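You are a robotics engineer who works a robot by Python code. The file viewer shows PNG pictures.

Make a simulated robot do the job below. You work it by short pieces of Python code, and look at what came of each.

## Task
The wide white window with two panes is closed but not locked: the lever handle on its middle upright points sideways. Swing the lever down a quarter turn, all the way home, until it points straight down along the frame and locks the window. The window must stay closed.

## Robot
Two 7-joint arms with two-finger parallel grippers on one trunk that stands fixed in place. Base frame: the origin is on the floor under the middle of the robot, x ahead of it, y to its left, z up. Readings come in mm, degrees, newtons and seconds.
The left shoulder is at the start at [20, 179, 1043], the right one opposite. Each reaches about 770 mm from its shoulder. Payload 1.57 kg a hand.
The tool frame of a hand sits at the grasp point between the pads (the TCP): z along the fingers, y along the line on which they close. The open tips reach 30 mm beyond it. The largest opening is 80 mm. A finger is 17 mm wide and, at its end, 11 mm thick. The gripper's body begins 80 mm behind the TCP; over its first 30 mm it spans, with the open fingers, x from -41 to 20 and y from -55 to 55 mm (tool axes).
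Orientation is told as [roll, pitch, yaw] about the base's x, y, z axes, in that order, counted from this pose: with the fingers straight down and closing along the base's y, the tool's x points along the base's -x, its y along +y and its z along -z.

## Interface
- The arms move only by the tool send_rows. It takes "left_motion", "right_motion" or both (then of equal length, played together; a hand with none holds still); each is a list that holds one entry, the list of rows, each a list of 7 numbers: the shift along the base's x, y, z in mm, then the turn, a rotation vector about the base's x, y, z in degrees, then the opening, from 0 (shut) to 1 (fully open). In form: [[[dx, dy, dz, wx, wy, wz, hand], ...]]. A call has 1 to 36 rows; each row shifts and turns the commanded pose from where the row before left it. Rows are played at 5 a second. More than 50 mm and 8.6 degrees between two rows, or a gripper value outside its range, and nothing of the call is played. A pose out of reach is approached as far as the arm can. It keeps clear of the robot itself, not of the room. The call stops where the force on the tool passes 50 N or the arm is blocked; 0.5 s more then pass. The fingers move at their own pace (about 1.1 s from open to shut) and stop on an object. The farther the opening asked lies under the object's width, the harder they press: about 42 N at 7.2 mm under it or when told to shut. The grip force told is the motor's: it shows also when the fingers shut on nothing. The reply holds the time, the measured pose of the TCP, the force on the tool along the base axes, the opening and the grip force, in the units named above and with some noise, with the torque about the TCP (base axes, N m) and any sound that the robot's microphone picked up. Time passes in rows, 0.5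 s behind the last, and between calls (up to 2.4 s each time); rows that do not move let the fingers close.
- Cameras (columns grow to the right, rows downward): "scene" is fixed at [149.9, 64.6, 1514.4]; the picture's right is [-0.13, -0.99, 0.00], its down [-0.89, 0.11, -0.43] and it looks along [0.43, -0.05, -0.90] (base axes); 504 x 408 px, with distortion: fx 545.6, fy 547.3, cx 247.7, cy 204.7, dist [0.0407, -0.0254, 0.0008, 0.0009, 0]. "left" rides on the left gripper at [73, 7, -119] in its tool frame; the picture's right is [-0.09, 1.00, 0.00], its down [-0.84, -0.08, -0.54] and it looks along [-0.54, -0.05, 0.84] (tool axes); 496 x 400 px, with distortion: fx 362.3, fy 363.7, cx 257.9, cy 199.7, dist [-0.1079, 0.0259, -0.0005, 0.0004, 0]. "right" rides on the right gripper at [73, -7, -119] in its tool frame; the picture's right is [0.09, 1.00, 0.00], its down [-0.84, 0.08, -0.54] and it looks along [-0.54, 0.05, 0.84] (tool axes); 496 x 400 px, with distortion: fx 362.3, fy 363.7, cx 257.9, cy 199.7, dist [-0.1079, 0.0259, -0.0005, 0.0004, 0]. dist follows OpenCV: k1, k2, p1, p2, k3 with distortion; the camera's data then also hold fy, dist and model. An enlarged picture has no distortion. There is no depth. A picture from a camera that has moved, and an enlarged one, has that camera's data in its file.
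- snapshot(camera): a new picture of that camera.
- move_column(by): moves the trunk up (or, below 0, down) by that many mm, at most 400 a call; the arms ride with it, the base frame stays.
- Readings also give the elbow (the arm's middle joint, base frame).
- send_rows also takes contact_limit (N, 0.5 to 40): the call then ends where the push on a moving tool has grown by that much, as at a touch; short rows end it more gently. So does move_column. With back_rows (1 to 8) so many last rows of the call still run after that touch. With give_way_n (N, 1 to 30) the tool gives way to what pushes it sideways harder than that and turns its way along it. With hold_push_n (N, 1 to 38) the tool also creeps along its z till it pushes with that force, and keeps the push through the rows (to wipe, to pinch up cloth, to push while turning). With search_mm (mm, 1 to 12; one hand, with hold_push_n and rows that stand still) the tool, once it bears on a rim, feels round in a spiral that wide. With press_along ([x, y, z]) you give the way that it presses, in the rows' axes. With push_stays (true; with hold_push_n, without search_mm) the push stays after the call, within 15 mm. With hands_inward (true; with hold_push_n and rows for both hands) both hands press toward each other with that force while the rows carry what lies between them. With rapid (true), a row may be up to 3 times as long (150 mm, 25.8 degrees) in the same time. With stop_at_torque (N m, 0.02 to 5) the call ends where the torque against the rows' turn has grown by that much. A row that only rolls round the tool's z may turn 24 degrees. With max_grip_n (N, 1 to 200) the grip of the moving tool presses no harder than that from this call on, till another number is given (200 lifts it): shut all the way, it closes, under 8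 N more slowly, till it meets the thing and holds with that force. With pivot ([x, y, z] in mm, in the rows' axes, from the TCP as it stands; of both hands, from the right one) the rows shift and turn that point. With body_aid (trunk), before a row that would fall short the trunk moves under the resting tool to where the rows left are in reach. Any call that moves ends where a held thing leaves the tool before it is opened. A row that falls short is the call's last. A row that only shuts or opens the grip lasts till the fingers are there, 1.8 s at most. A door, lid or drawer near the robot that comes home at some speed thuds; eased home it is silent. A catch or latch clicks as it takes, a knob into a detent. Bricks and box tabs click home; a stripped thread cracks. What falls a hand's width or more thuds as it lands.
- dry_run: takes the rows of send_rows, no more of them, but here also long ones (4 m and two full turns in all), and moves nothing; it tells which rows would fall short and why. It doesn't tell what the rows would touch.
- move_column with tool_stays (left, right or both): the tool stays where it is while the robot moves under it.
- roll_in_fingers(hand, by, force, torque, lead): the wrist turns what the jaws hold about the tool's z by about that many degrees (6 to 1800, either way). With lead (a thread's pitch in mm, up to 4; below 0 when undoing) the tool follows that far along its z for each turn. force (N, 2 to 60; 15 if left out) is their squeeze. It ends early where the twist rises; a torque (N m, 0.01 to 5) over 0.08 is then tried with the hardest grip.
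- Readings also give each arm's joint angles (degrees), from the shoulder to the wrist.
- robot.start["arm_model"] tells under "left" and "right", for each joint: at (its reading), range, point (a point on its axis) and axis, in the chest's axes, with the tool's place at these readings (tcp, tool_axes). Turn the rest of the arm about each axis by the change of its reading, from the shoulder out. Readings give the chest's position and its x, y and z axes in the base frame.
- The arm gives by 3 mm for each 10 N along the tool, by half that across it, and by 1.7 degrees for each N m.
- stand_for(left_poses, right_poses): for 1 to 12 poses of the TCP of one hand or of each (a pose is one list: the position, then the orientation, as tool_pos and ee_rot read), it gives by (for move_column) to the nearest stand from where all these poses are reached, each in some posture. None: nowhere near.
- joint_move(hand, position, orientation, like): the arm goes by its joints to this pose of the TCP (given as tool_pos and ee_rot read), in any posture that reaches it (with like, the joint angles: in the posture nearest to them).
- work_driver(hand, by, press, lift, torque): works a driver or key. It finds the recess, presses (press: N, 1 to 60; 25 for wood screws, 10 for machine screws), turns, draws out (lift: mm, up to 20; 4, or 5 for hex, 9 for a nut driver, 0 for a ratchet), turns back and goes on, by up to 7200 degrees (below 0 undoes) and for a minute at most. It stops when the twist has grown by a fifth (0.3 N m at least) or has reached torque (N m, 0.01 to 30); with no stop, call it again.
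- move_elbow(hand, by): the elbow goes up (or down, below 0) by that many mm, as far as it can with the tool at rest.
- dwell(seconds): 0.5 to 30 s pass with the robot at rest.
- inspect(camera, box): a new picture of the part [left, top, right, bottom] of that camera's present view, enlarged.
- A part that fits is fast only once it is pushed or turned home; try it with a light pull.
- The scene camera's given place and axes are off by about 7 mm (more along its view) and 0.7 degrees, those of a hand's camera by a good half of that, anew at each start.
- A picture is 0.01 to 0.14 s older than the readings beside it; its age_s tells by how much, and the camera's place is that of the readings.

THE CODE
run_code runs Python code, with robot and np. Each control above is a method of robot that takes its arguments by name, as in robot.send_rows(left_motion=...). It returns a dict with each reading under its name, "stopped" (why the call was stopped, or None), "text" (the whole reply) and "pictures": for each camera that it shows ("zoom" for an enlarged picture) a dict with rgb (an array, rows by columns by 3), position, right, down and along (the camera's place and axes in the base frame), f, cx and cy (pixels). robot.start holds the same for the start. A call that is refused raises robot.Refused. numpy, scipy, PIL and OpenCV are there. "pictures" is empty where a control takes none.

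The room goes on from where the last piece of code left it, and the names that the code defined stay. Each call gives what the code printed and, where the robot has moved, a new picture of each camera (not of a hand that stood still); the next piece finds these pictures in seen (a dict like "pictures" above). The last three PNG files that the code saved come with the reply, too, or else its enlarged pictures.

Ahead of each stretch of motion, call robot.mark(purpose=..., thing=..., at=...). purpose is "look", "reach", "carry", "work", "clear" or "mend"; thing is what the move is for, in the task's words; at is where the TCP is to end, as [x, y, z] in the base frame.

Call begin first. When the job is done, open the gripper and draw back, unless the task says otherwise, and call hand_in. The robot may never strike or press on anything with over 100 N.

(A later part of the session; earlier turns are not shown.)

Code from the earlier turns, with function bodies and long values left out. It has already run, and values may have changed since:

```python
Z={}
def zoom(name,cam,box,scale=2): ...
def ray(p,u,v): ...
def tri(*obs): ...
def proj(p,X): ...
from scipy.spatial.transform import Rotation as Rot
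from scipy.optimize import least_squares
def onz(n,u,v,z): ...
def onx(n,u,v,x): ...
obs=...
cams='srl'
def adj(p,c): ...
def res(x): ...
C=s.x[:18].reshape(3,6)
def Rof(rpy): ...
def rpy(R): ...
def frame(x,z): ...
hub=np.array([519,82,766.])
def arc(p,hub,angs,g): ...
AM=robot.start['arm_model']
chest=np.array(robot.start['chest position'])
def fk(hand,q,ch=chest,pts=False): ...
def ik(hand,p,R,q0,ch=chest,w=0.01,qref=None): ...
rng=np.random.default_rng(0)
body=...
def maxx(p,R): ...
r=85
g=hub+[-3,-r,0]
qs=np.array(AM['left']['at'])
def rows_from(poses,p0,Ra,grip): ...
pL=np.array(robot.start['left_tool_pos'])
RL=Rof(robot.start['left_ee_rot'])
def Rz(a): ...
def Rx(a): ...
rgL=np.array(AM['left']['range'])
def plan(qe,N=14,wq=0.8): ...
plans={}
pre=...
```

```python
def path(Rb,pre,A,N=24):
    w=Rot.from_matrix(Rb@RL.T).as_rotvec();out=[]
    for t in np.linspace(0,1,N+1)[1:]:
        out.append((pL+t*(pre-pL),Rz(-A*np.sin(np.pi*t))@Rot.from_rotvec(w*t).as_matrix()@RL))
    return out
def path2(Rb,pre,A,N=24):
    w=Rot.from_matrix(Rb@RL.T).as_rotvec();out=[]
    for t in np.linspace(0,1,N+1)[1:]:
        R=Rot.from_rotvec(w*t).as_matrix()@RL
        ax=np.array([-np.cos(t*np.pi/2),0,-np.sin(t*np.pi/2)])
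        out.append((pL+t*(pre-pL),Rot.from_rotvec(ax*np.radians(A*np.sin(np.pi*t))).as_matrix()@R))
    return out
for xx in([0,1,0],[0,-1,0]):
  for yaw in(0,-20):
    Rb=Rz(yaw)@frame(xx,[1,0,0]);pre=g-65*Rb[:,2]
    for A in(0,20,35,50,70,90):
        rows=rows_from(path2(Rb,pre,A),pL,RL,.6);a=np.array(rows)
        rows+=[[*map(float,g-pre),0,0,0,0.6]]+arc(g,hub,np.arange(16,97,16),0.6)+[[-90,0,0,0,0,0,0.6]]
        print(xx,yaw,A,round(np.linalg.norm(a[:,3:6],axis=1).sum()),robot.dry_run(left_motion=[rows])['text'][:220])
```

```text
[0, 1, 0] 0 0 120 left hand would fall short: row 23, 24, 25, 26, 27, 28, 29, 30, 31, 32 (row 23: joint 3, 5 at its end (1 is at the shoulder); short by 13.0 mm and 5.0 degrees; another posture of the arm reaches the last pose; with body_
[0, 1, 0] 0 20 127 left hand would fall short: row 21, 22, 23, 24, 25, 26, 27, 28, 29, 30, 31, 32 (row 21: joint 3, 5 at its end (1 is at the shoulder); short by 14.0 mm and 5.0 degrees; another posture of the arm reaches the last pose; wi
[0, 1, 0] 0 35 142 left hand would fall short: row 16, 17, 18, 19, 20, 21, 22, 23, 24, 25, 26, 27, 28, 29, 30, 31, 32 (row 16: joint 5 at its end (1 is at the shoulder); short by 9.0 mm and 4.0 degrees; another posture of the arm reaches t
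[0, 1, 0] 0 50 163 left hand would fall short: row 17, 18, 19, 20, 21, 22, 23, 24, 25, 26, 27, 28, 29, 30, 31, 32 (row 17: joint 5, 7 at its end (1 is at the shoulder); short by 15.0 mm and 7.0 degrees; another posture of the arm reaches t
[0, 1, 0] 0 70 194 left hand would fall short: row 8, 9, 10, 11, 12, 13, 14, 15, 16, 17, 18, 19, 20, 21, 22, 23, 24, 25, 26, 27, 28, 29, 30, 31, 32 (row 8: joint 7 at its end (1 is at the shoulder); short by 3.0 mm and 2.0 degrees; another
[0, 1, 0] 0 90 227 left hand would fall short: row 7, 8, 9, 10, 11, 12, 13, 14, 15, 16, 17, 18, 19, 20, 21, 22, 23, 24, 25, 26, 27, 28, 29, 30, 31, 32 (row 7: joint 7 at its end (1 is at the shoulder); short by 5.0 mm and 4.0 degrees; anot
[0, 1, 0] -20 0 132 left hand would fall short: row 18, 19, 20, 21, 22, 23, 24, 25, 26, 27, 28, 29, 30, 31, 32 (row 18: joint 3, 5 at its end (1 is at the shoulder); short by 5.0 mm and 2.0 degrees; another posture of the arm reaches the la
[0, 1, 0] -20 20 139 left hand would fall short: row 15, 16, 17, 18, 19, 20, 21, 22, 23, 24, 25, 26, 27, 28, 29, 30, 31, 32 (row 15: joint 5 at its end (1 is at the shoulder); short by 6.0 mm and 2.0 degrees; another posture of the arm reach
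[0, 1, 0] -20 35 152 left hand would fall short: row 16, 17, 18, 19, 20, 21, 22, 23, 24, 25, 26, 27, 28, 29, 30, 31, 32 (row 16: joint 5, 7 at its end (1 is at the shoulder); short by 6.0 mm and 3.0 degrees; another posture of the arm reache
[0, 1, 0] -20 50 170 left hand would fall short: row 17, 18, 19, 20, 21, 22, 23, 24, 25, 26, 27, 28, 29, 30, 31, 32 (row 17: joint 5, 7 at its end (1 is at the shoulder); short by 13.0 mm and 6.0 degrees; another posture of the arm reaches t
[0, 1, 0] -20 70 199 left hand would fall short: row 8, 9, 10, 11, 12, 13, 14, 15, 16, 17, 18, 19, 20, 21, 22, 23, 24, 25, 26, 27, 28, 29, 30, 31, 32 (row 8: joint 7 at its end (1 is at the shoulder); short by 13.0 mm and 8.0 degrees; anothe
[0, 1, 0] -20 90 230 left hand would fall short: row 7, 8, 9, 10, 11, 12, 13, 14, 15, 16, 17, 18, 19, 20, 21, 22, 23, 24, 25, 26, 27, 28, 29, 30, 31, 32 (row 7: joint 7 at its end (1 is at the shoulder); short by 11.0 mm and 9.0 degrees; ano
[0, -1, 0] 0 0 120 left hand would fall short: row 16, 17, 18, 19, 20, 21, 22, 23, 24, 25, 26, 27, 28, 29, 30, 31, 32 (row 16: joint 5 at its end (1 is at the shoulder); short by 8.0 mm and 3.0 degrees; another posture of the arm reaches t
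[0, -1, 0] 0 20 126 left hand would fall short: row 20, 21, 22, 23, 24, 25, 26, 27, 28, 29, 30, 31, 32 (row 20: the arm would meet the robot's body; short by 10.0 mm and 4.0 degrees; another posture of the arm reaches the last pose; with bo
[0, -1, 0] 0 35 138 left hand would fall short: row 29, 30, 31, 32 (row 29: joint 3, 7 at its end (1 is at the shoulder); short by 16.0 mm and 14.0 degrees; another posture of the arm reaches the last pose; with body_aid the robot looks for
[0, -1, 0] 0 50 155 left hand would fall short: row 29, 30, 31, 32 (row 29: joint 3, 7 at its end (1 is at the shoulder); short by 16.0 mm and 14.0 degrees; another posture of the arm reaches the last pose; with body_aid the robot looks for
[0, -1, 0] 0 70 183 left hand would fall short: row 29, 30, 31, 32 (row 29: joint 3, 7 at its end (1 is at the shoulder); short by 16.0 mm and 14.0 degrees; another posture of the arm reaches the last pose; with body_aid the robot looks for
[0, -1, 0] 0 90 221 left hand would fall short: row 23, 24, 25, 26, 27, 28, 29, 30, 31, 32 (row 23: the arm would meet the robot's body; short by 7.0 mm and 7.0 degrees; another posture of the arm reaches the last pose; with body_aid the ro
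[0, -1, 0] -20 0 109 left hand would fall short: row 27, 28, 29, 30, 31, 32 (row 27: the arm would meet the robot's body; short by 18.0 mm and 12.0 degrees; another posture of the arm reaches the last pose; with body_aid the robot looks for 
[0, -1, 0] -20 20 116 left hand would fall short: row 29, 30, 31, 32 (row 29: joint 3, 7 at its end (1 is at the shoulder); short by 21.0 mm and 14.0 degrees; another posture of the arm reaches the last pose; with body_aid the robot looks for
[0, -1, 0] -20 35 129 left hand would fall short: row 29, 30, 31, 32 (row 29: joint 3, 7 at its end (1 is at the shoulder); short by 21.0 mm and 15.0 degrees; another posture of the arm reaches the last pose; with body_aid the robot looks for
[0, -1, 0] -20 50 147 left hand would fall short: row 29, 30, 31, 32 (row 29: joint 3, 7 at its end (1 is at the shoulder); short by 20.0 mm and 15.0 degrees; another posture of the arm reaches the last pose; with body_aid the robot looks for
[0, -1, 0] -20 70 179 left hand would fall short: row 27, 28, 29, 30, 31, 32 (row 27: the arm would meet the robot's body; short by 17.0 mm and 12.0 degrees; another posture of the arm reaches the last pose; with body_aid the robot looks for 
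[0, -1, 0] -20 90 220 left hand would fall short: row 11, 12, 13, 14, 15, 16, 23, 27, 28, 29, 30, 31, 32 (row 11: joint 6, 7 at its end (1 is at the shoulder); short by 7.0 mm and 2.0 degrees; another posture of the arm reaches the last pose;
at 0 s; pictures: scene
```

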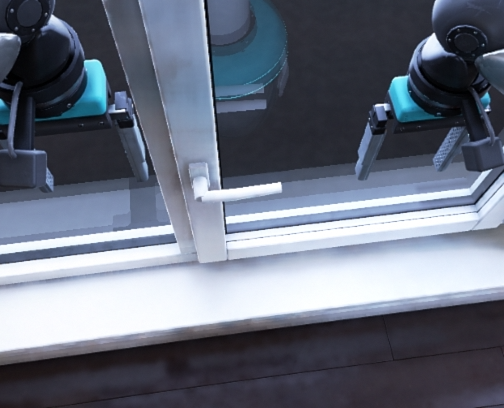

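```python
pR=np.array(robot.start['right_tool_pos']);RR=Rof(robot.start['right_ee_rot'])
def path3(p0,Ra,Rb,pre,A,T):
    # finger direction on a bowed arc, roll spread evenly
    S=np.linspace(0,1,201);za,zb=Ra[:,2],Rb[:,2];n=np.cross(za,zb);n/=np.linalg.norm(n);ang=np.arccos(za@zb)
    Rs=[Ra]
    for t in S[1:]:
        z=Rot.from_rotvec(n*ang*t).apply(za);b=np.radians(A)*np.sin(np.pi*t);z=z*np.cos(b)+n*np.sin(b)
        c=np.cross(Rs[-1][:,2],z);Rs.append(Rot.from_rotvec(c/np.linalg.norm(c)*np.arcsin(np.linalg.norm(c))).as_matrix()@Rs[-1])
    roll=Rot.from_matrix(Rs[-1].T@Rb).as_rotvec()[2]
    return [(p0+t*(pre-p0),Rs[int(round(t*200))]@Rz(np.degrees(roll)*t)) for t in T]
for hand,p0,Ra,sg in(('left',pL,RL,1),('right',pR,RR,-1)):
 for xx in([0,1,0],[0,-1,0]):
  if hand=='left' and xx[1]<0: continue
  for yaw in((0,-20) if hand=='left' else (0,)):
    Rb=Rz(yaw)@frame(xx,[1,0,0]);pre=g-65*Rb[:,2]
    for A in(15,30,40,50,60):
        rows=rows_from(path3(p0,Ra,Rb,pre,sg*A,np.linspace(0,1,26)[1:]),p0,Ra,.6);a=np.array(rows)
        rows+=[[*map(float,g-pre),0,0,0,0.6]]+arc(g,hub,np.arange(16,97,16),0.6)+[[-90,0,0,0,0,0,0.6]]
        print(hand,xx,yaw,A,round(np.linalg.norm(a[:,3:6],axis=1).sum()),robot.dry_run(**{hand+'_motion':[rows]})['text'][:200])
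```

```text
left [0, 1, 0] 0 15 141 left hand would fall short: row 17, 18, 19, 20, 21, 22, 23, 24, 25, 26, 27, 28, 29, 30, 31, 32, 33 (row 17: joint 5 at its end (1 is at the shoulder); short by 10.0 mm and 4.0 degrees; another posture
left [0, 1, 0] 0 30 160 left hand would fall short: row 18, 19, 20, 21, 22, 23, 24, 25, 26, 27, 28, 29, 30, 31, 32, 33 (row 18: joint 5, 7 at its end (1 is at the shoulder); short by 13.0 mm and 6.0 degrees; another posture 
left [0, 1, 0] 0 40 174 left hand would fall short: row 10, 18, 19, 20, 21, 22, 23, 24, 25, 26, 27, 28, 29, 30, 31, 32, 33 (row 10: joint 7 at its end (1 is at the shoulder); short by 7.0 mm and 4.0 degrees; another posture 
left [0, 1, 0] 0 50 189 left hand would fall short: row 8, 9, 10, 11, 12, 13, 14, 15, 16, 17, 19, 20, 21, 22, 23, 24, 25, 26, 27, 28, 29, 30, 31, 32, 33 (row 8: joint 7 at its end (1 is at the shoulder); short by 6.0 mm and 
left [0, 1, 0] 0 60 204 left hand would fall short: row 8, 9, 10, 11, 12, 13, 14, 15, 16, 17, 18, 19, 20, 21, 22, 23, 24, 25, 26, 27, 28, 29, 30, 31, 32, 33 (row 8: joint 7 at its end (1 is at the shoulder); short by 14.0 mm
left [0, 1, 0] -20 15 157 left hand would fall short: row 19, 20, 21, 22, 23, 24, 25, 26, 27, 28, 29, 30, 31, 32, 33 (row 19: joint 5, 7 at its end (1 is at the shoulder); short by 15.0 mm and 7.0 degrees; another posture of t
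left [0, 1, 0] -20 30 175 left hand would fall short: row 8, 9, 10, 11, 12, 13, 14, 15, 16, 17, 18, 19, 20, 21, 22, 23, 24, 25, 26, 27, 28, 29, 30, 31, 32, 33 (row 8: joint 7 at its end (1 is at the shoulder); short by 3.0 mm 
left [0, 1, 0] -20 40 189 left hand would fall short: row 8, 9, 10, 11, 12, 13, 14, 15, 16, 17, 18, 19, 20, 21, 22, 23, 24, 25, 26, 27, 28, 29, 30, 31, 32, 33 (row 8: joint 7 at its end (1 is at the shoulder); short by 12.0 mm
left [0, 1, 0] -20 50 204 left hand would fall short: row 7, 8, 9, 10, 11, 12, 13, 14, 15, 16, 17, 18, 19, 20, 21, 22, 23, 24, 25, 26, 27, 28, 29, 30, 31, 32, 33 (row 7: joint 7 at its end (1 is at the shoulder); short by 6.0 
left [0, 1, 0] -20 60 219 left hand would fall short: row 7, 8, 9, 10, 11, 12, 13, 14, 15, 16, 17, 18, 19, 20, 21, 22, 23, 24, 25, 26, 27, 28, 29, 30, 31, 32, 33 (row 7: joint 6, 7 at its end (1 is at the shoulder); short by 1
right [0, 1, 0] 0 15 121 right hand would fall short: row 16, 17, 18, 19, 20, 21, 22, 23, 24, 25, 26, 27, 28, 29, 30, 31, 32, 33 (row 16: joint 5 at its end (1 is at the shoulder); short by 4.0 mm and 2.0 degrees; another pos
right [0, 1, 0] 0 30 122 right hand would fall short: row 18, 19, 20, 21, 22, 23, 24, 25, 26, 27, 28, 29, 30, 31, 32, 33 (row 18: joint 5 at its end (1 is at the shoulder); short by 4.0 mm and 2.0 degrees; another posture of 
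right [0, 1, 0] 0 40 127 right hand would fall short: row 21, 22, 23, 24, 25, 26, 27, 28, 29, 30, 31, 32, 33 (row 21: the arm would meet the robot's body; short by 10.0 mm and 6.0 degrees; another posture of the arm reaches t
right [0, 1, 0] 0 50 135 every row is in reach
right [0, 1, 0] 0 60 145 every row is in reach
right [0, -1, 0] 0 15 141 right hand would fall short: row 16, 17, 18, 19, 20, 21, 22, 23, 24, 25, 26, 27, 28, 29, 30, 31, 32, 33 (row 16: joint 5 at its end (1 is at the shoulder); short by 4.0 mm and 2.0 degrees; another pos
right [0, -1, 0] 0 30 160 right hand would fall short: row 17, 18, 19, 20, 21, 22, 23, 24, 25, 26, 27, 28, 29, 30, 31, 32, 33 (row 17: joint 5, 7 at its end (1 is at the shoulder); short by 5.0 mm and 2.0 degrees; another post
right [0, -1, 0] 0 40 174 right hand would fall short: row 18, 19, 20, 21, 22, 23, 24, 25, 26, 27, 28, 29, 30, 31, 32, 33 (row 18: joint 5, 7 at its end (1 is at the shoulder); short by 9.0 mm and 5.0 degrees; another posture 
right [0, -1, 0] 0 50 189 right hand would fall short: row 8, 9, 10, 11, 12, 13, 14, 18, 19, 20, 21, 22, 23, 24, 25, 26, 27, 28, 29, 30, 31, 32, 33 (row 8: joint 7 at its end (1 is at the shoulder); short by 6.0 mm and 4.0 deg
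right [0, -1, 0] 0 60 204 right hand would fall short: row 7, 8, 9, 10, 11, 12, 13, 14, 15, 16, 17, 18, 19, 20, 21, 22, 23, 24, 25, 26, 27, 28, 29, 30, 31, 32, 33 (row 7: joint 7 at its end (1 is at the shoulder); short by 6.0
at 0 s; pictures: scene
```

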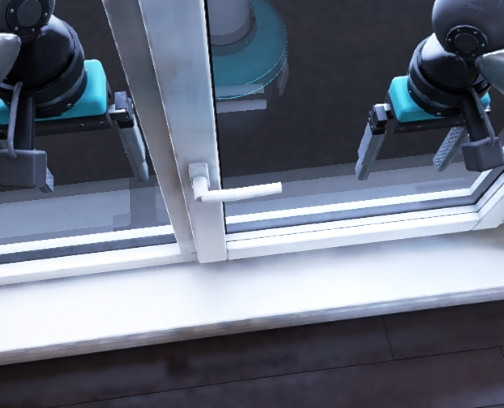

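```python
r=82;g=hub+[-3,-r,0];Rb=frame([0,1,0],[1,0,0]);pre=g-[62,0,0]
v=np.r_[0.3,0.6,0.85,np.ones(18),0.85,0.6,0.3];T=np.cumsum(v)/v.sum()
for A in(44,48,52,56,60,66,72):
    poses=path3(pR,RR,Rb,pre,-A,T)
    rows=rows_from(poses,pR,RR,.6);a=np.array(rows)
    rows+=[[*map(float,g-pre),0,0,0,0.6]]+arc(g,hub,np.arange(12,97,12),0.6)+[[-90,0,0,0,0,0,0.6]]
    print(A,round(np.linalg.norm(a[:,3:6],axis=1).sum()),np.linalg.norm(a[:,3:6],axis=1).max().round(1),round(max(maxx(*p) for p in poses)),robot.dry_run(right_motion=[rows])['text'][:200])
poses=path3(pR,RR,Rb,pre,-56,T);q=np.array(AM['right']['at'])
for p,R in poses:
    q,e=ik('right',p,R,q,w=0.1);print(p.round(),R[:,2].round(2),R[:,0].round(2),q.round(),round(e,1),fk('right',q,pts=True)[2][3].round())
```

```text
44 130 8.2 491 right hand would fall short: row 20, 21, 22, 23, 24, 25, 26, 27, 28, 29, 30, 31, 32, 33, 34 (row 20: the arm would meet the robot's body; short by 14.0 mm and 8.0 degrees; another posture of the arm r
48 133 8.6 491 every row is in reach
52 137 9.1 490 every row is in reach
56 141 9.5 490 every row is in reach
60 145 10.0 490 every row is in reach
66 152 10.8 490 every row is in reach
72 160 11.5 489 every row is in reach
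[ 437. -148.  973.] [ 0.02  0.05 -1.  ] [-1.    0.01 -0.02] [  93.   37.  -66.   90.  -87.  113. -125.] 0.0 [ 266. -336. 1065.]
[ 437. -144.  967.] [ 0.06  0.12 -0.99] [-1.    0.03 -0.06] [  90.   40.  -64.   93.  -87.  108. -124.] 0.0 [ 259. -347. 1056.]
[ 438. -138.  959.] [ 0.12  0.24 -0.96] [-0.99  0.07 -0.11] [  86.   44.  -61.   98.  -86.  101. -122.] 0.1 [ 246. -365. 1041.]
[ 439. -131.  949.] [ 0.19  0.38 -0.91] [-0.98  0.12 -0.15] [  80.   49.  -58.  103.  -86.   91. -122.] 0.1 [ 228. -384. 1023.]
[ 439. -124.  939.] [ 0.24  0.49 -0.84] [-0.97  0.17 -0.18] [  75.   53.  -55.  107.  -85.   82. -122.] 0.1 [ 211. -398. 1007.]
[ 440. -117.  930.] [ 0.28  0.58 -0.76] [-0.96  0.21 -0.19] [  69.   56.  -53.  109.  -84.   73. -123.] 0.1 [ 195. -408.  993.]
[ 441. -110.  920.] [ 0.3   0.66 -0.69] [-0.95  0.25 -0.18] [  63.   58.  -52.  111.  -83.   65. -124.] 0.1 [ 181. -415.  981.]
[ 442. -103.  910.] [ 0.33  0.73 -0.6 ] [-0.94  0.28 -0.17] [  58.   60.  -50.  112.  -81.   56. -127.] 0.1 [ 170. -420.  969.]
[443. -96. 900.] [ 0.34  0.77 -0.54] [-0.94  0.31 -0.15] [  53.   60.  -49.  112.  -79.   50. -129.] 0.1 [ 162. -421.  958.]
[444. -89. 891.] [ 0.35  0.8  -0.48] [-0.93  0.33 -0.13] [  49.   60.  -49.  112.  -78.   45. -131.] 0.0 [ 157. -420.  948.]
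[444. -82. 881.] [ 0.37  0.82 -0.43] [-0.93  0.36 -0.11] [  46.   59.  -49.  112.  -77.   41. -132.] 0.0 [ 153. -418.  938.]
[445. -75. 871.] [ 0.4   0.83 -0.4 ] [-0.91  0.4  -0.09] [  43.   58.  -49.  112.  -78.   37. -131.] 0.0 [ 151. -416.  931.]
[446. -68. 861.] [ 0.43  0.82 -0.37] [-0.9   0.44 -0.07] [  42.   58.  -50.  113.  -82.   32. -128.] 0.1 [ 149. -414.  924.]
[447. -61. 852.] [ 0.48  0.8  -0.35] [-0.87  0.49 -0.06] [  40.   57.  -52.  115.  -91.   27. -120.] 0.2 [ 146. -412.  918.]
[448. -54. 842.] [ 0.54  0.77 -0.34] [-0.83  0.55 -0.05] [  35.   55.  -50.  116. -106.   26. -107.] 0.4 [ 142. -405.  902.]
[448. -47. 832.] [ 0.6   0.73 -0.33] [-0.78  0.62 -0.05] [  27.   50.  -43.  119. -123.   28.  -95.] 0.4 [ 131. -390.  873.]
[449. -40. 822.] [ 0.69  0.66 -0.3 ] [-0.7   0.71 -0.05] [  18.   42.  -36.  121. -140.   33.  -86.] 0.3 [ 113. -362.  834.]
[450. -33. 812.] [ 0.76  0.58 -0.28] [-0.62  0.78 -0.05] [  11.   33.  -31.  122. -155.   37.  -82.] 0.2 [  92. -326.  800.]
[451. -26. 803.] [ 0.84  0.49 -0.24] [-0.51  0.86 -0.05] [   2.   18.  -23.  122. -164.   39.  -91.] 0.4 [  54. -257.  763.]
[452. -19. 793.] [ 0.91  0.38 -0.19] [-0.39  0.92 -0.05] [  -8.   -6.  -12.  120. -164.   37. -116.] 0.7 [   6. -140.  753.]
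[453. -12. 783.] [ 0.96  0.24 -0.12] [-0.25  0.97 -0.04] [ -14.  -22.   -9.  115. -164.   25. -132.] 0.3 [-18. -66. 776.]
[453.  -6. 775.] [ 0.99  0.12 -0.06] [-0.12  0.99 -0.03] [ -15.  -23.  -10.  109. -164.   11. -132.] 7.3 [-24. -61. 779.]
[454.  -2. 769.] [ 1.    0.05 -0.02] [-0.05  1.   -0.01] [ -15.  -23.  -12.  104. -164.    1. -131.] 12.2 [-23. -60. 779.]
[454.   0. 766.] [ 1.  0. -0.] [-0.  1.  0.] [ -14.  -23.  -15.  100. -124.  -10. -172.] 6.5 [-19. -59. 779.]
at 0 s; pictures: scene
```

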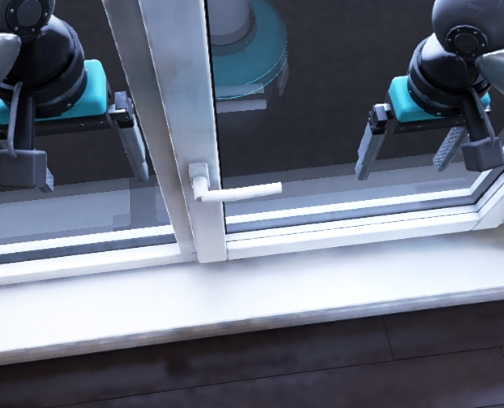

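```python
qsR=np.array(AM['right']['at'])
def planR(qe,N=14,wq=0.5):
    T=np.linspace(0,1,N+1)
    def Q(x,T):
        c=x.reshape(2,7);return qsR+T[:,None]*(qe-qsR)+np.sin(np.pi*T)[:,None]*c[0]+np.sin(2*np.pi*T)[:,None]*c[1]
    W=np.array([1,2,1,1,1,1,1])*wq
    def f(x):
        q=Q(x,T);F=[fk('right',a) for a in q];r=[]
        for i in range(N):
            r+=list(0.8*(F[i+1][0]-F[i][0]));r+=list(Rot.from_matrix(F[i+1][1]@F[i][1].T).as_rotvec(degrees=True));r+=list(W*(q[i+1]-q[i]))
            r.append(2*max(0,maxx(*F[i+1])-492));r+=list(5*np.maximum(0,q[i+1]-rgL[:,1]+3))+list(5*np.maximum(0,rgL[:,0]+3-q[i+1]))
        return np.array(r)
    s=least_squares(f,np.zeros(14),max_nfev=25);return lambda T:Q(s.x,np.atleast_1d(T))
qe,e=ik('right',pre,Rb,np.array([46,22,-100,100,-46,-88,-165.]));print(qe.round(),e)
Qf=planR(qe)
v=np.r_[0.3,0.6,0.85,np.ones(19),0.85,0.6,0.3];T=np.cumsum(v)/v.sum()
off=pR-fk('right',qsR)[0]
poses=[(fk('right',q)[0]+(1-t)*off,fk('right',q)[1]) for t,q in zip(T,Qf(T))]
q=qsR
for (p,R),qq in zip(poses,Qf(T)):
    q,e=ik('right',p,R,q,w=0.1);print(p.round(),R[:,2].round(2),qq.round(),q.round(),round(e,1),round(maxx(p,R)))
rows=rows_from(poses,pR,RR,.6);a=np.array(rows);print(np.linalg.norm(a[:,:3],axis=1).sum(),np.linalg.norm(a[:,3:6],axis=1).sum(),np.linalg.norm(a[:,3:6],axis=1).max())
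print(robot.dry_run(right_motion=[rows+[[*map(float,g-pre),0,0,0,0.6]]+arc(g,hub,np.arange(12,97,12),0.6)+[[-90,0,0,0,0,0,0.6]]])['text'])
```

```text
[  47.   21.  -99.  101.  -46.  -90. -167.] 0.0001545219775753739
[ 438. -149.  972.] [ 0.01  0.03 -1.  ] [  94.   37.  -68.   89.  -86.  112. -127.] [  93.   37.  -66.   89.  -87.  114. -127.] 0.0 478
[ 440. -145.  965.] [ 0.02  0.1  -0.99] [  94.   39.  -71.   90.  -84.  107. -127.] [  91.   38.  -65.   90.  -87.  110. -127.] 0.0 479
[ 442. -141.  956.] [ 0.04  0.2  -0.98] [  95.   43.  -74.   92.  -80.   99. -128.] [  88.   41.  -63.   92.  -86.  105. -127.] 0.0 479
[ 443. -134.  946.] [ 0.07  0.31 -0.95] [  95.   47.  -78.   94.  -76.   89. -129.] [  84.   44.  -60.   94.  -84.   99. -127.] 0.0 480
[ 445. -127.  937.] [ 0.1   0.42 -0.9 ] [  95.   51.  -81.   97.  -72.   80. -130.] [  79.   47.  -58.   97.  -83.   92. -127.] 0.1 479
[ 447. -119.  928.] [ 0.14  0.52 -0.84] [  95.   54.  -85.   99.  -69.   70. -132.] [  74.   49.  -55.   99.  -81.   85. -128.] 0.1 479
[ 449. -110.  919.] [ 0.18  0.61 -0.77] [  94.   57.  -88.  102.  -66.   60. -133.] [  69.   52.  -53.  102.  -81.   76. -128.] 0.1 478
[ 451. -102.  910.] [ 0.23  0.69 -0.69] [  93.   59.  -92.  104.  -64.   50. -135.] [  63.   54.  -52.  104.  -80.   68. -128.] 0.1 476
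[453. -93. 899.] [ 0.29  0.74 -0.61] [  91.   61.  -94.  107.  -62.   40. -137.] [  57.   55.  -50.  107.  -81.   59. -128.] 0.1 473
[454. -84. 889.] [ 0.35  0.78 -0.52] [  88.   62.  -97.  109.  -60.   29. -139.] [  52.   57.  -49.  109.  -82.   49. -128.] 0.1 476
[455. -76. 878.] [ 0.41  0.8  -0.44] [  86.   63.  -99.  112.  -59.   19. -142.] [  46.   57.  -49.  112.  -84.   40. -128.] 0.1 478
[454. -69. 867.] [ 0.48  0.8  -0.36] [  82.   63. -101.  114.  -58.    9. -144.] [  41.   57.  -49.  114.  -89.   31. -125.] 0.1 479
[454. -62. 857.] [ 0.55  0.79 -0.29] [  79.   62. -103.  116.  -57.   -2. -147.] [  36.   56.  -49.  116.  -98.   23. -119.] 0.2 479
[453. -56. 847.] [ 0.61  0.76 -0.22] [  75.   61. -104.  117.  -57.  -12. -149.] [  27.   52.  -43.  117. -112.   19. -111.] 0.4 479
[452. -50. 837.] [ 0.67  0.72 -0.16] [  71.   59. -105.  118.  -56.  -21. -152.] [  17.   45.  -35.  118. -125.   20. -106.] 0.3 479
[452. -45. 829.] [ 0.73  0.67 -0.11] [  68.   56. -105.  118.  -56.  -30. -154.] [   9.   37.  -29.  118. -135.   20. -105.] 0.2 481
[452. -40. 820.] [ 0.79  0.61 -0.07] [  64.   53. -105.  118.  -55.  -39. -156.] [   4.   29.  -25.  118. -144.   20. -105.] 0.1 483
[454. -35. 812.] [ 0.84  0.54 -0.03] [  61.   49. -105.  117.  -54.  -48. -158.] [  -1.   20.  -22.  117. -151.   19. -106.] 0.1 486
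[456. -30. 804.] [ 0.89  0.46 -0.01] [  58.   45. -104.  115.  -53.  -56. -160.] [  -4.   12.  -20.  115. -157.   17. -108.] 0.1 489
[458. -25. 796.] [0.93 0.38 0.01] [  55.   40. -104.  113.  -52.  -63. -162.] [  -7.    3.  -18.  113. -163.   15. -110.] 0.1 491
[460. -19. 788.] [0.96 0.28 0.02] [  53.   35. -103.  110.  -50.  -71. -163.] [ -10.   -7.  -15.  110. -164.   12. -118.] 0.1 493
[460. -12. 780.] [0.98 0.18 0.02] [  51.   30. -101.  107.  -49.  -78. -165.] [ -13.  -17.  -12.  107. -164.    7. -127.] 0.1 493
[458.  -6. 773.] [1.   0.1  0.02] [  49.   26. -100.  104.  -47.  -84. -166.] [ -14.  -23.  -11.  104. -164.    3. -132.] 2.0 490
[456.  -2. 768.] [1.   0.03 0.01] [  47.   22. -100.  102.  -46.  -88. -167.] [ -14.  -23.  -14.  101. -124.   -6. -172.] 5.6 486
[454.  -0. 766.] [1. 0. 0.] [  47.   21.  -99.  101.  -46.  -90. -167.] [ -14.  -23.  -15.  100. -123.  -10. -172.] 6.5 484
262.7410664450416 140.55998288540513 7.299649247973152
every row is in reach
at 0 s; pictures: scene
```

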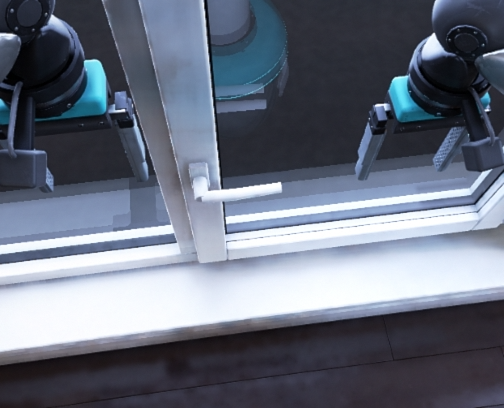

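```python
rows=rows_from(poses,pR,RR,[1]*12+[0.65]*13)
robot.mark(purpose='reach',thing='lever handle',at=[float(x) for x in pre])
o=robot.send_rows(right_motion=[rows]);print(o['text'])
```

```text
clock: 6.3
left_tool_pos: [425.4, 179.7, 1052.0]
left_ee_rot: [-0.1, 0.0, 0.0]
left_contact_force: [-0.8, -0.3, 0.1]
left_wrist_torque: [-0.02, -0.01, -0.02]
left_width: 79.9
left_finger_force: 0.1
left_joint angles: [112.4, 38.9, -80.6, 81.8, -74.7, 115.1, -132.2]
left_elbow: [241.5, 341.3, 1139.2]
right_tool_pos: [455.2, -0.7, 766.3]
right_ee_rot: [90.1, 0.2, -90.3]
right_contact_force: [0.8, -0.4, -0.2]
right_wrist_torque: [0.0, 0.01, -0.01]
right_width: 52.0
right_finger_force: 0.0
right_joint angles: [52.6, 19.6, -106.6, 101.2, -41.3, -93.9, -162.2]
right_elbow: [239.6, -251.1, 868.5]
right joints allow a turn about the tool's z of: [360.0, -40.0]
trunk travel left (down, up): [-97.0, 473.0]
chest position: [-0.2, -0.2, 1042.8]
chest axes: [[1.0, 0.0, 0.0], [0.0, 1.0, -0.0001], [0.0, 0.0001, 1.0]]
at 6 s; pictures: scene, right
```

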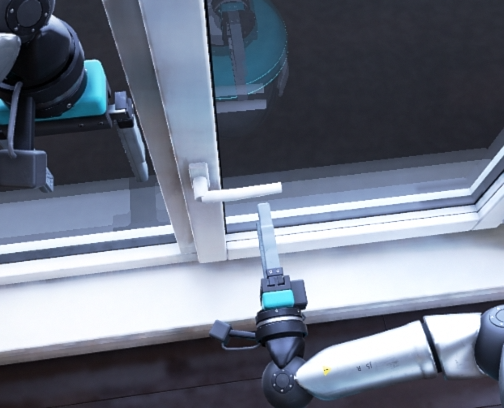

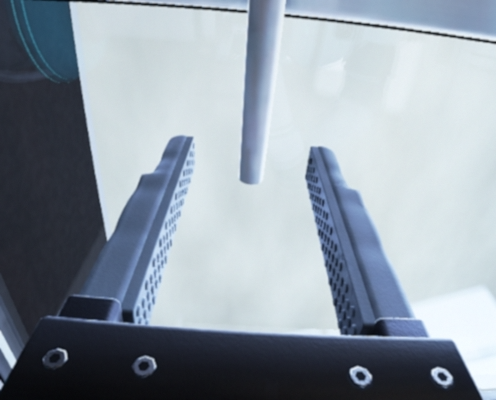

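```python
Z['R1']=seen['right'];Z['S1']=seen['scene']
print({a:b for a,b in Z['R1'].items() if a!='rgb'})
p=np.array(o['right_tool_pos']);Rn=Rof(o['right_ee_rot'])
for X in([522,-40,766],[520,0,766],[519,40,766],[519,60,766]):print(X,proj(Z['R1'],X).round(1))
for t in([8.5,26,30],[8.5,-26,30],[0,0,30],[0,0,65]):print(t,proj(Z['R1'],p+Rn@t).round(1),proj(Z['S1'],p+Rn@t).round(1),proj(adj(Z['S1'],C[0]),p+Rn@t).round(1))
Z['l0a']=adj(Z['l0'],C[2])
print(tri(('R1',251,181),('s0a',429,192),('l0a',54,199)))
for uv in[(251,181),(258.5,100),(267,5)]:print(onx('R1',*uv,520).round(1))
zoom('r3','right',[140,0,380,200]);zoom('s3','scene',[180,150,310,255])
```

```text
{'position': array([336.8,  73. , 760.3]), 'right': array([-7.00e-04,  8.92e-02,  9.96e-01]), 'down': array([-0.5432, -0.8363,  0.0744]), 'along': array([ 0.8396, -0.541 ,  0.0491]), 'f': 362.3, 'cx': 257.9, 'cy': 199.7, 'fy': 363.7, 'dist': array([-0.1079,  0.0259, -0.0005,  0.0004,  0.    ]), 'model': 'radial', 'age_s': 0.021}
[522, -40, 766] [250.3 190.2]
[520, 0, 766] [256.1 128.5]
[519, 40, 766] [263.3  51.5]
[519, 60, 766] [267.6   6.6]
[8.5, 26, 30] [316.  147.1] [257.5 209.9] [253.7 205.3]
[8.5, -26, 30] [199.6 137. ] [256.8 224.3] [253.  219.9]
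[0, 0, 30] [256.4 159.2] [262.8 216.7] [259.  212.2]
[0, 0, 65] [256.7 130.2] [259.7 196. ] [256.  191.5]
(array([523.8, -39.1, 766.3]), [3.8, 1.9, 2.0])
[520.  -32.5 765.9]
[520.   15.6 765.9]
[520.   60.6 765.7]
at 6 s; pictures: r3.png, s3.png
```

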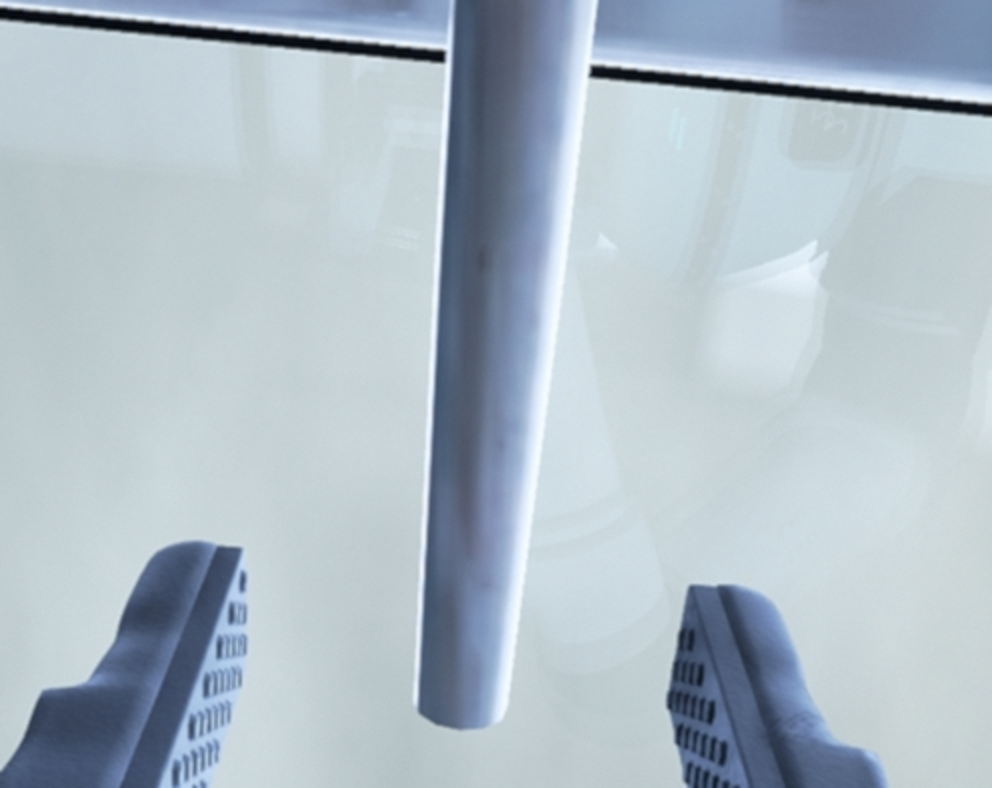

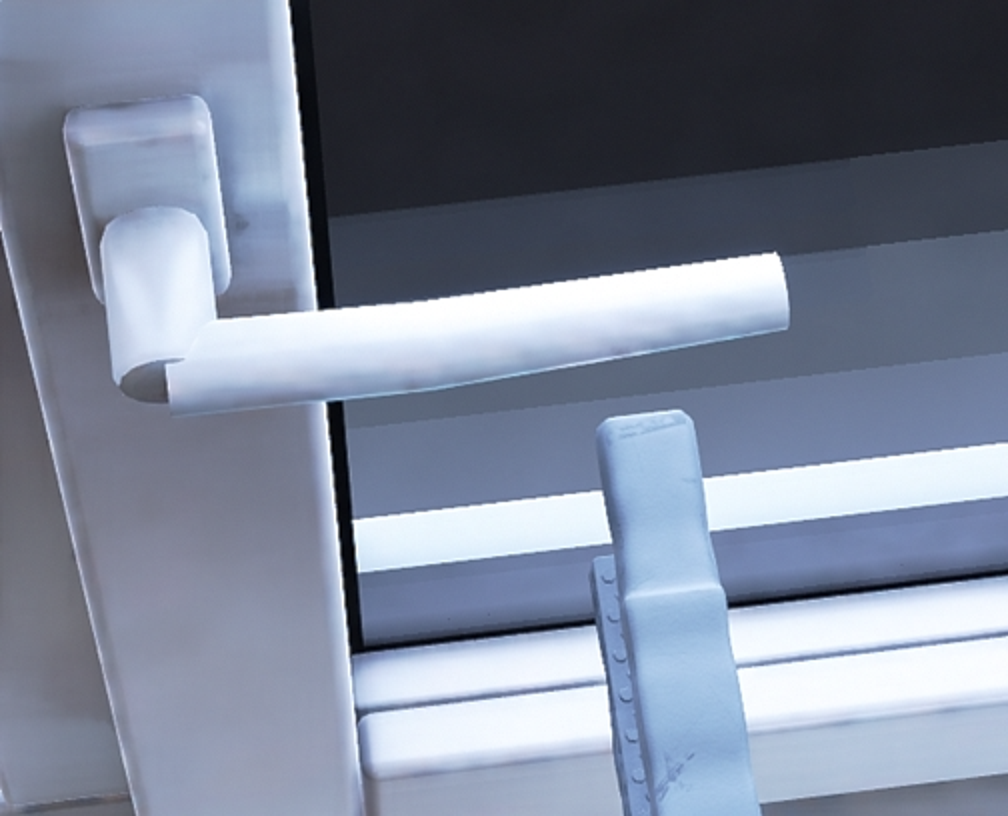

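```python
zoom('l3','left',[110,100,390,200]);zoom('s4','scene',[20,130,170,220])
pl=np.array(o['left_tool_pos']);Rl=Rof(o['left_ee_rot'])
for t in([7,40,30],[7,-40,30],[-7,-40,30],[7,-48,30],[-7,-48,30],[-7,40,30]):print(t,proj(Z['l3'],pl+Rl@t).round(1),proj(Z['s4'],pl+Rl@t).round(1))
for t in([7,26,30],[7,-26,30],[0,26,30],[0,32,30]):print(t,proj(Z['r3'],p+Rn@t).round(1),proj(Z['s3'],p+Rn@t).round(1))
```

```text
[7, 40, 30] [814.9 351. ] [275.6 552.9]
[7, -40, 30] [193.3 404.3] [813.3 492.5]
[-7, -40, 30] [217.5 498. ] [809.4 411.4]
[7, -48, 30] [132.8 409.5] [866.6 486.5]
[-7, -48, 30] [159.6 502.8] [862.2 405.5]
[-7, 40, 30] [811.4 449.4] [277.6 470.5]
[7, 26, 30] [706.9 599.3] [609.1 465.6]
[7, -26, 30] [265.6 561.3] [603.4 576.3]
[0, 26, 30] [696.6 652.1] [645.8 461.6]
[0, 32, 30] [745.5 656.2] [646.8 448. ]
at 6 s; pictures: l3.png, s4.png
```

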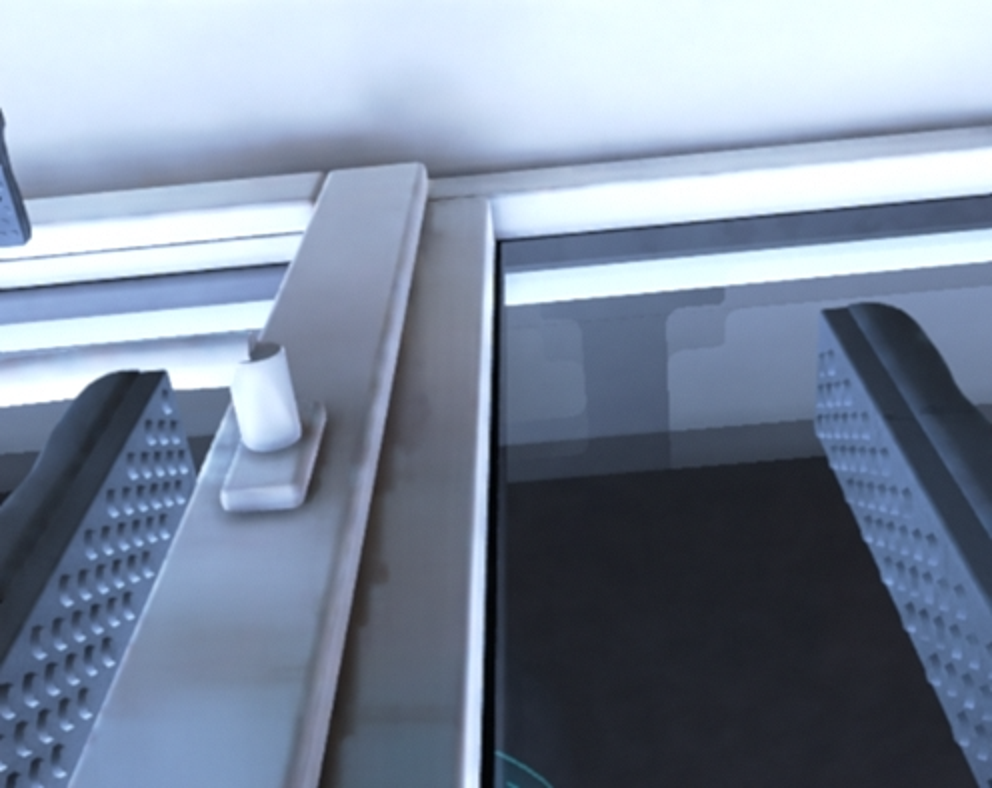

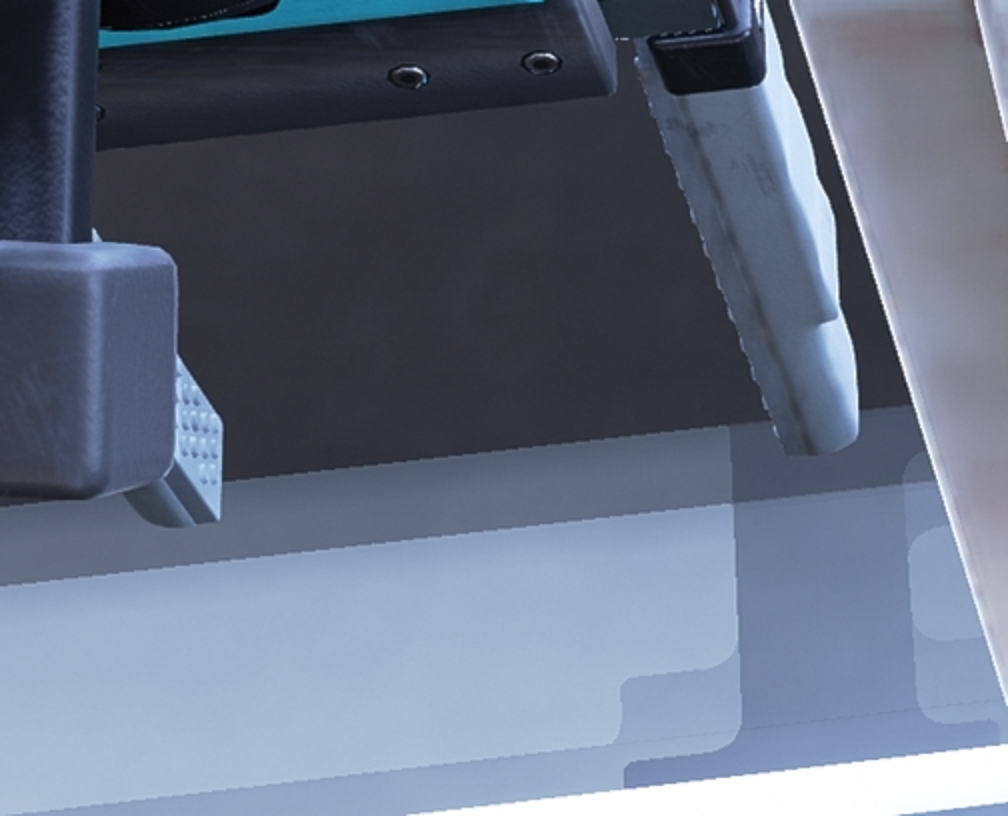

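```python
def adj2(p,c):
    q=dict(p);B=np.c_[p['right'],p['down'],p['along']];R=Rot.from_rotvec(B@np.radians(c[3:])).as_matrix()
    q['position']=p['position']+B@c[:3]
    for k in('right','down','along'):q[k]=R@p[k]
    return q
obs2=dict(obs);obs2['tipfront']=[('s3',788,327),('r3',460,690),('l0',52,182)]
names=list(obs2)
def res2(x):
    C=x[:18].reshape(3,6);tx,dy,tz=x[18:21];dl=x[21:24];dr=x[24:27];P=x[27:].reshape(-1,3);r=[]
    def e(z,X,u,v,sg=0.0012):
        p_=Z[z];return list((proj(adj2(p_,C[cams.index(z[0].lower())]),X)-[u,v])/(p_['f']*p_.get('scale',1))/np.array(sg))
    for i,n in enumerate(names):
        for z,u,v in obs2[n]:
            if n=='tipfront' and z=='r3': r+=e(z,P[i],461,728,0.002)
            else: r+=e(z,P[i],u,v)
    for sg,a,b,c,d in((1,(822,310),(219,521),(692,586),(337,149)),(-1,(165,371),(785,455),(242,548),(164,134))):
        X=pl+dl+Rl@[tx,sg*(40+dy),tz];r+=e('l3',X,*a,0.003)+e('s4',X,*b)
        r+=e('r3',p+dr+Rn@[tx,sg*(26+dy),tz],*c,0.003)+e('R',pR+RR@[tx,sg*(40+dy),tz],*d,0.005)
    r+=e('s3',p+dr+Rn@[tx,-(26+dy),tz],596,557)+e('s3',p+dr+Rn@[0,26+dy+7,tz],645,413,0.002)
    r+=list((C/np.array([[4,4,7]+[.45]*3,[2.3,2.3,4]+[.28]*3,[2.3,2.3,4]+[.28]*3])).ravel())+[(tx-7)/1.5,dy/1.5,(tz-30)/1.]+list(dl/.6)+list(dr/.6)
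    r+=[(P[names.index('cap')][2]-P[names.index(k)][2])/1.5 for k in('base','tip','tipfront')]
    return np.array(r)
x0=np.r_[np.zeros(18),7,0,30,np.zeros(6),np.concatenate([tri(*obs2[n])[0] for n in names])]
s=least_squares(res2,x0);C2=s.x[:18].reshape(3,6);print(C2.round(2),s.x[18:27].round(1),s.cost,len(s.fun)-len(x0))
sd=np.sqrt(np.diag(np.linalg.inv(s.jac.T@s.jac)))
for n,P,d in zip(names,s.x[27:].reshape(-1,3),sd[27:].reshape(-1,3)):print(n,P.round(1),d.round(1))
```

```text
[[-0.61  2.55 16.86 -0.12  0.14 -0.18]
 [ 2.06  0.63 -3.57 -0.17  0.13 -0.04]
 [ 0.19  4.01  6.11 -0.07  0.61  0.15]] [ 6.2  0.8 30.2 -0.1  0.6  0.1  0.5  1.1  0.1] 23.45617497085872 52
A [519.9  85.3 775.9] [1.1 0.8 1.5]
cap [520.3  86.  768.9] [1.1 0.8 1.4]
base [552.1  85.1 768.4] [1.2 0.9 1.6]
roseTL [563.1  98.4 800.6] [1.2 0.8 1.5]
roseTR [563.4  72.6 800. ] [1.1 0.8 1.5]
sBL [564.5 113.  372.2] [2.4 1.7 6.5]
sBR [564.6  55.9 372.6] [2.3 1.6 6.5]
gl [597.1  50.  439.1] [3.  1.9 7.4]
mull [587.2 152.4 381.6] [2.6 1.8 6.4]
tip [524.3 -35.8 769.2] [1.3 1.2 1.8]
tipfront [517.6 -34.4 768.4] [1.  1.  0.6]
at 6 s; pictures: none, as the robot has not moved
```

```python
hub=np.array([520,85,768.5]);g=np.array([517,2,768.5])
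d=g-pre;w=np.array([.12,.2,.24,.22,.14,.08])
rows=[[*map(float,d*k),0,0,0,0.65] for k in w]+[[0,0,0,0,0,0,0]]
print(robot.dry_run(right_motion=[rows+arc(g,hub,np.arange(8,97,8),0)+[[-90,0,0,0,0,0,0.6]]])['text'])
robot.mark(purpose='reach',thing='lever handle',at=[float(x) for x in g])
o=robot.send_rows(right_motion=[rows]);print(o['text'])
```

```text
every row is in reach
clock: 8.8
left_tool_pos: [425.4, 179.6, 1052.0]
left_ee_rot: [-0.1, 0.0, 0.0]
left_contact_force: [-0.6, 0.5, 0.2]
left_wrist_torque: [-0.02, -0.03, -0.02]
left_width: 79.9
left_finger_force: 0.0
left_joint angles: [112.4, 38.9, -80.6, 81.8, -74.7, 115.1, -132.2]
left_elbow: [241.5, 341.3, 1139.2]
right_tool_pos: [518.2, 2.3, 767.6]
right_ee_rot: [90.2, 0.3, -89.9]
right_contact_force: [0.7, 0.4, -0.1]
right_wrist_torque: [0.03, 0.0, -0.02]
right_width: 16.5
right_finger_force: 41.7
right_joint angles: [56.0, 17.1, -103.2, 89.4, -37.3, -83.3, -158.7]
right_elbow: [252.2, -240.8, 878.6]
right joints allow a turn about the tool's z of: [360.0, -40.0]
trunk travel left (down, up): [-97.0, 473.0]
chest position: [-0.2, -0.2, 1042.8]
chest axes: [[1.0, 0.0, 0.0], [0.0, 1.0, 0.0], [0.0, 0.0, 1.0]]
at 9 s; pictures: scene, right
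```

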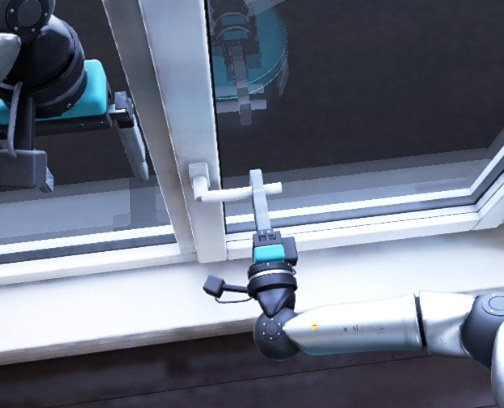

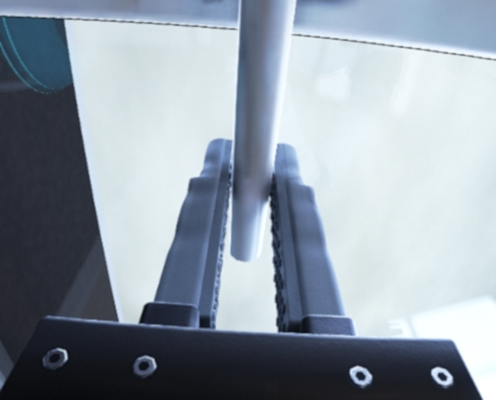

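```python
angs=np.cumsum([2,4]+[5.5]*14+[4,2,1]);print(angs[-1])
end=hub+Rx(90)@(g-hub)
robot.mark(purpose='work',thing='lever handle',at=[float(x) for x in end])
o=robot.send_rows(right_motion=[arc(g,hub,angs,0)],contact_limit=32);print(o['stopped']);print(o['text'])
zoom('s5','scene',[150,140,260,260]);zoom('l5','left',[120,60,260,200])
```

```text
90.0
None
clock: 14.8
left_tool_pos: [425.5, 179.9, 1053.3]
left_ee_rot: [0.0, -0.1, 0.0]
left_contact_force: [-0.8, -0.2, -0.4]
left_wrist_torque: [-0.02, -0.01, -0.02]
left_width: 79.9
left_finger_force: 0.0
left_joint angles: [112.4, 38.9, -80.6, 81.7, -74.7, 115.2, -132.3]
left_elbow: [241.5, 341.3, 1139.2]
right_tool_pos: [518.7, 71.7, 685.8]
right_ee_rot: [101.8, 87.5, -79.5]
right_contact_force: [-8.6, -21.0, 7.8]
right_wrist_torque: [-0.95, -0.13, -0.08]
right_width: 18.6
right_finger_force: 42.0
right_joint angles: [37.9, -4.2, -88.4, 52.0, -57.6, -70.3, -65.6]
right_elbow: [196.9, -129.3, 816.7]
right joints allow a turn about the tool's z of: [240.0, -130.0]
trunk travel left (down, up): [-97.0, 473.0]
chest position: [-1.0, -0.9, 1043.1]
chest axes: [[1.0, 0.0, 0.0012], [0.0, 1.0, 0.0014], [-0.0012, -0.0014, 1.0]]
at 15 s; pictures: scene, right, s5.png, l5.png
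```

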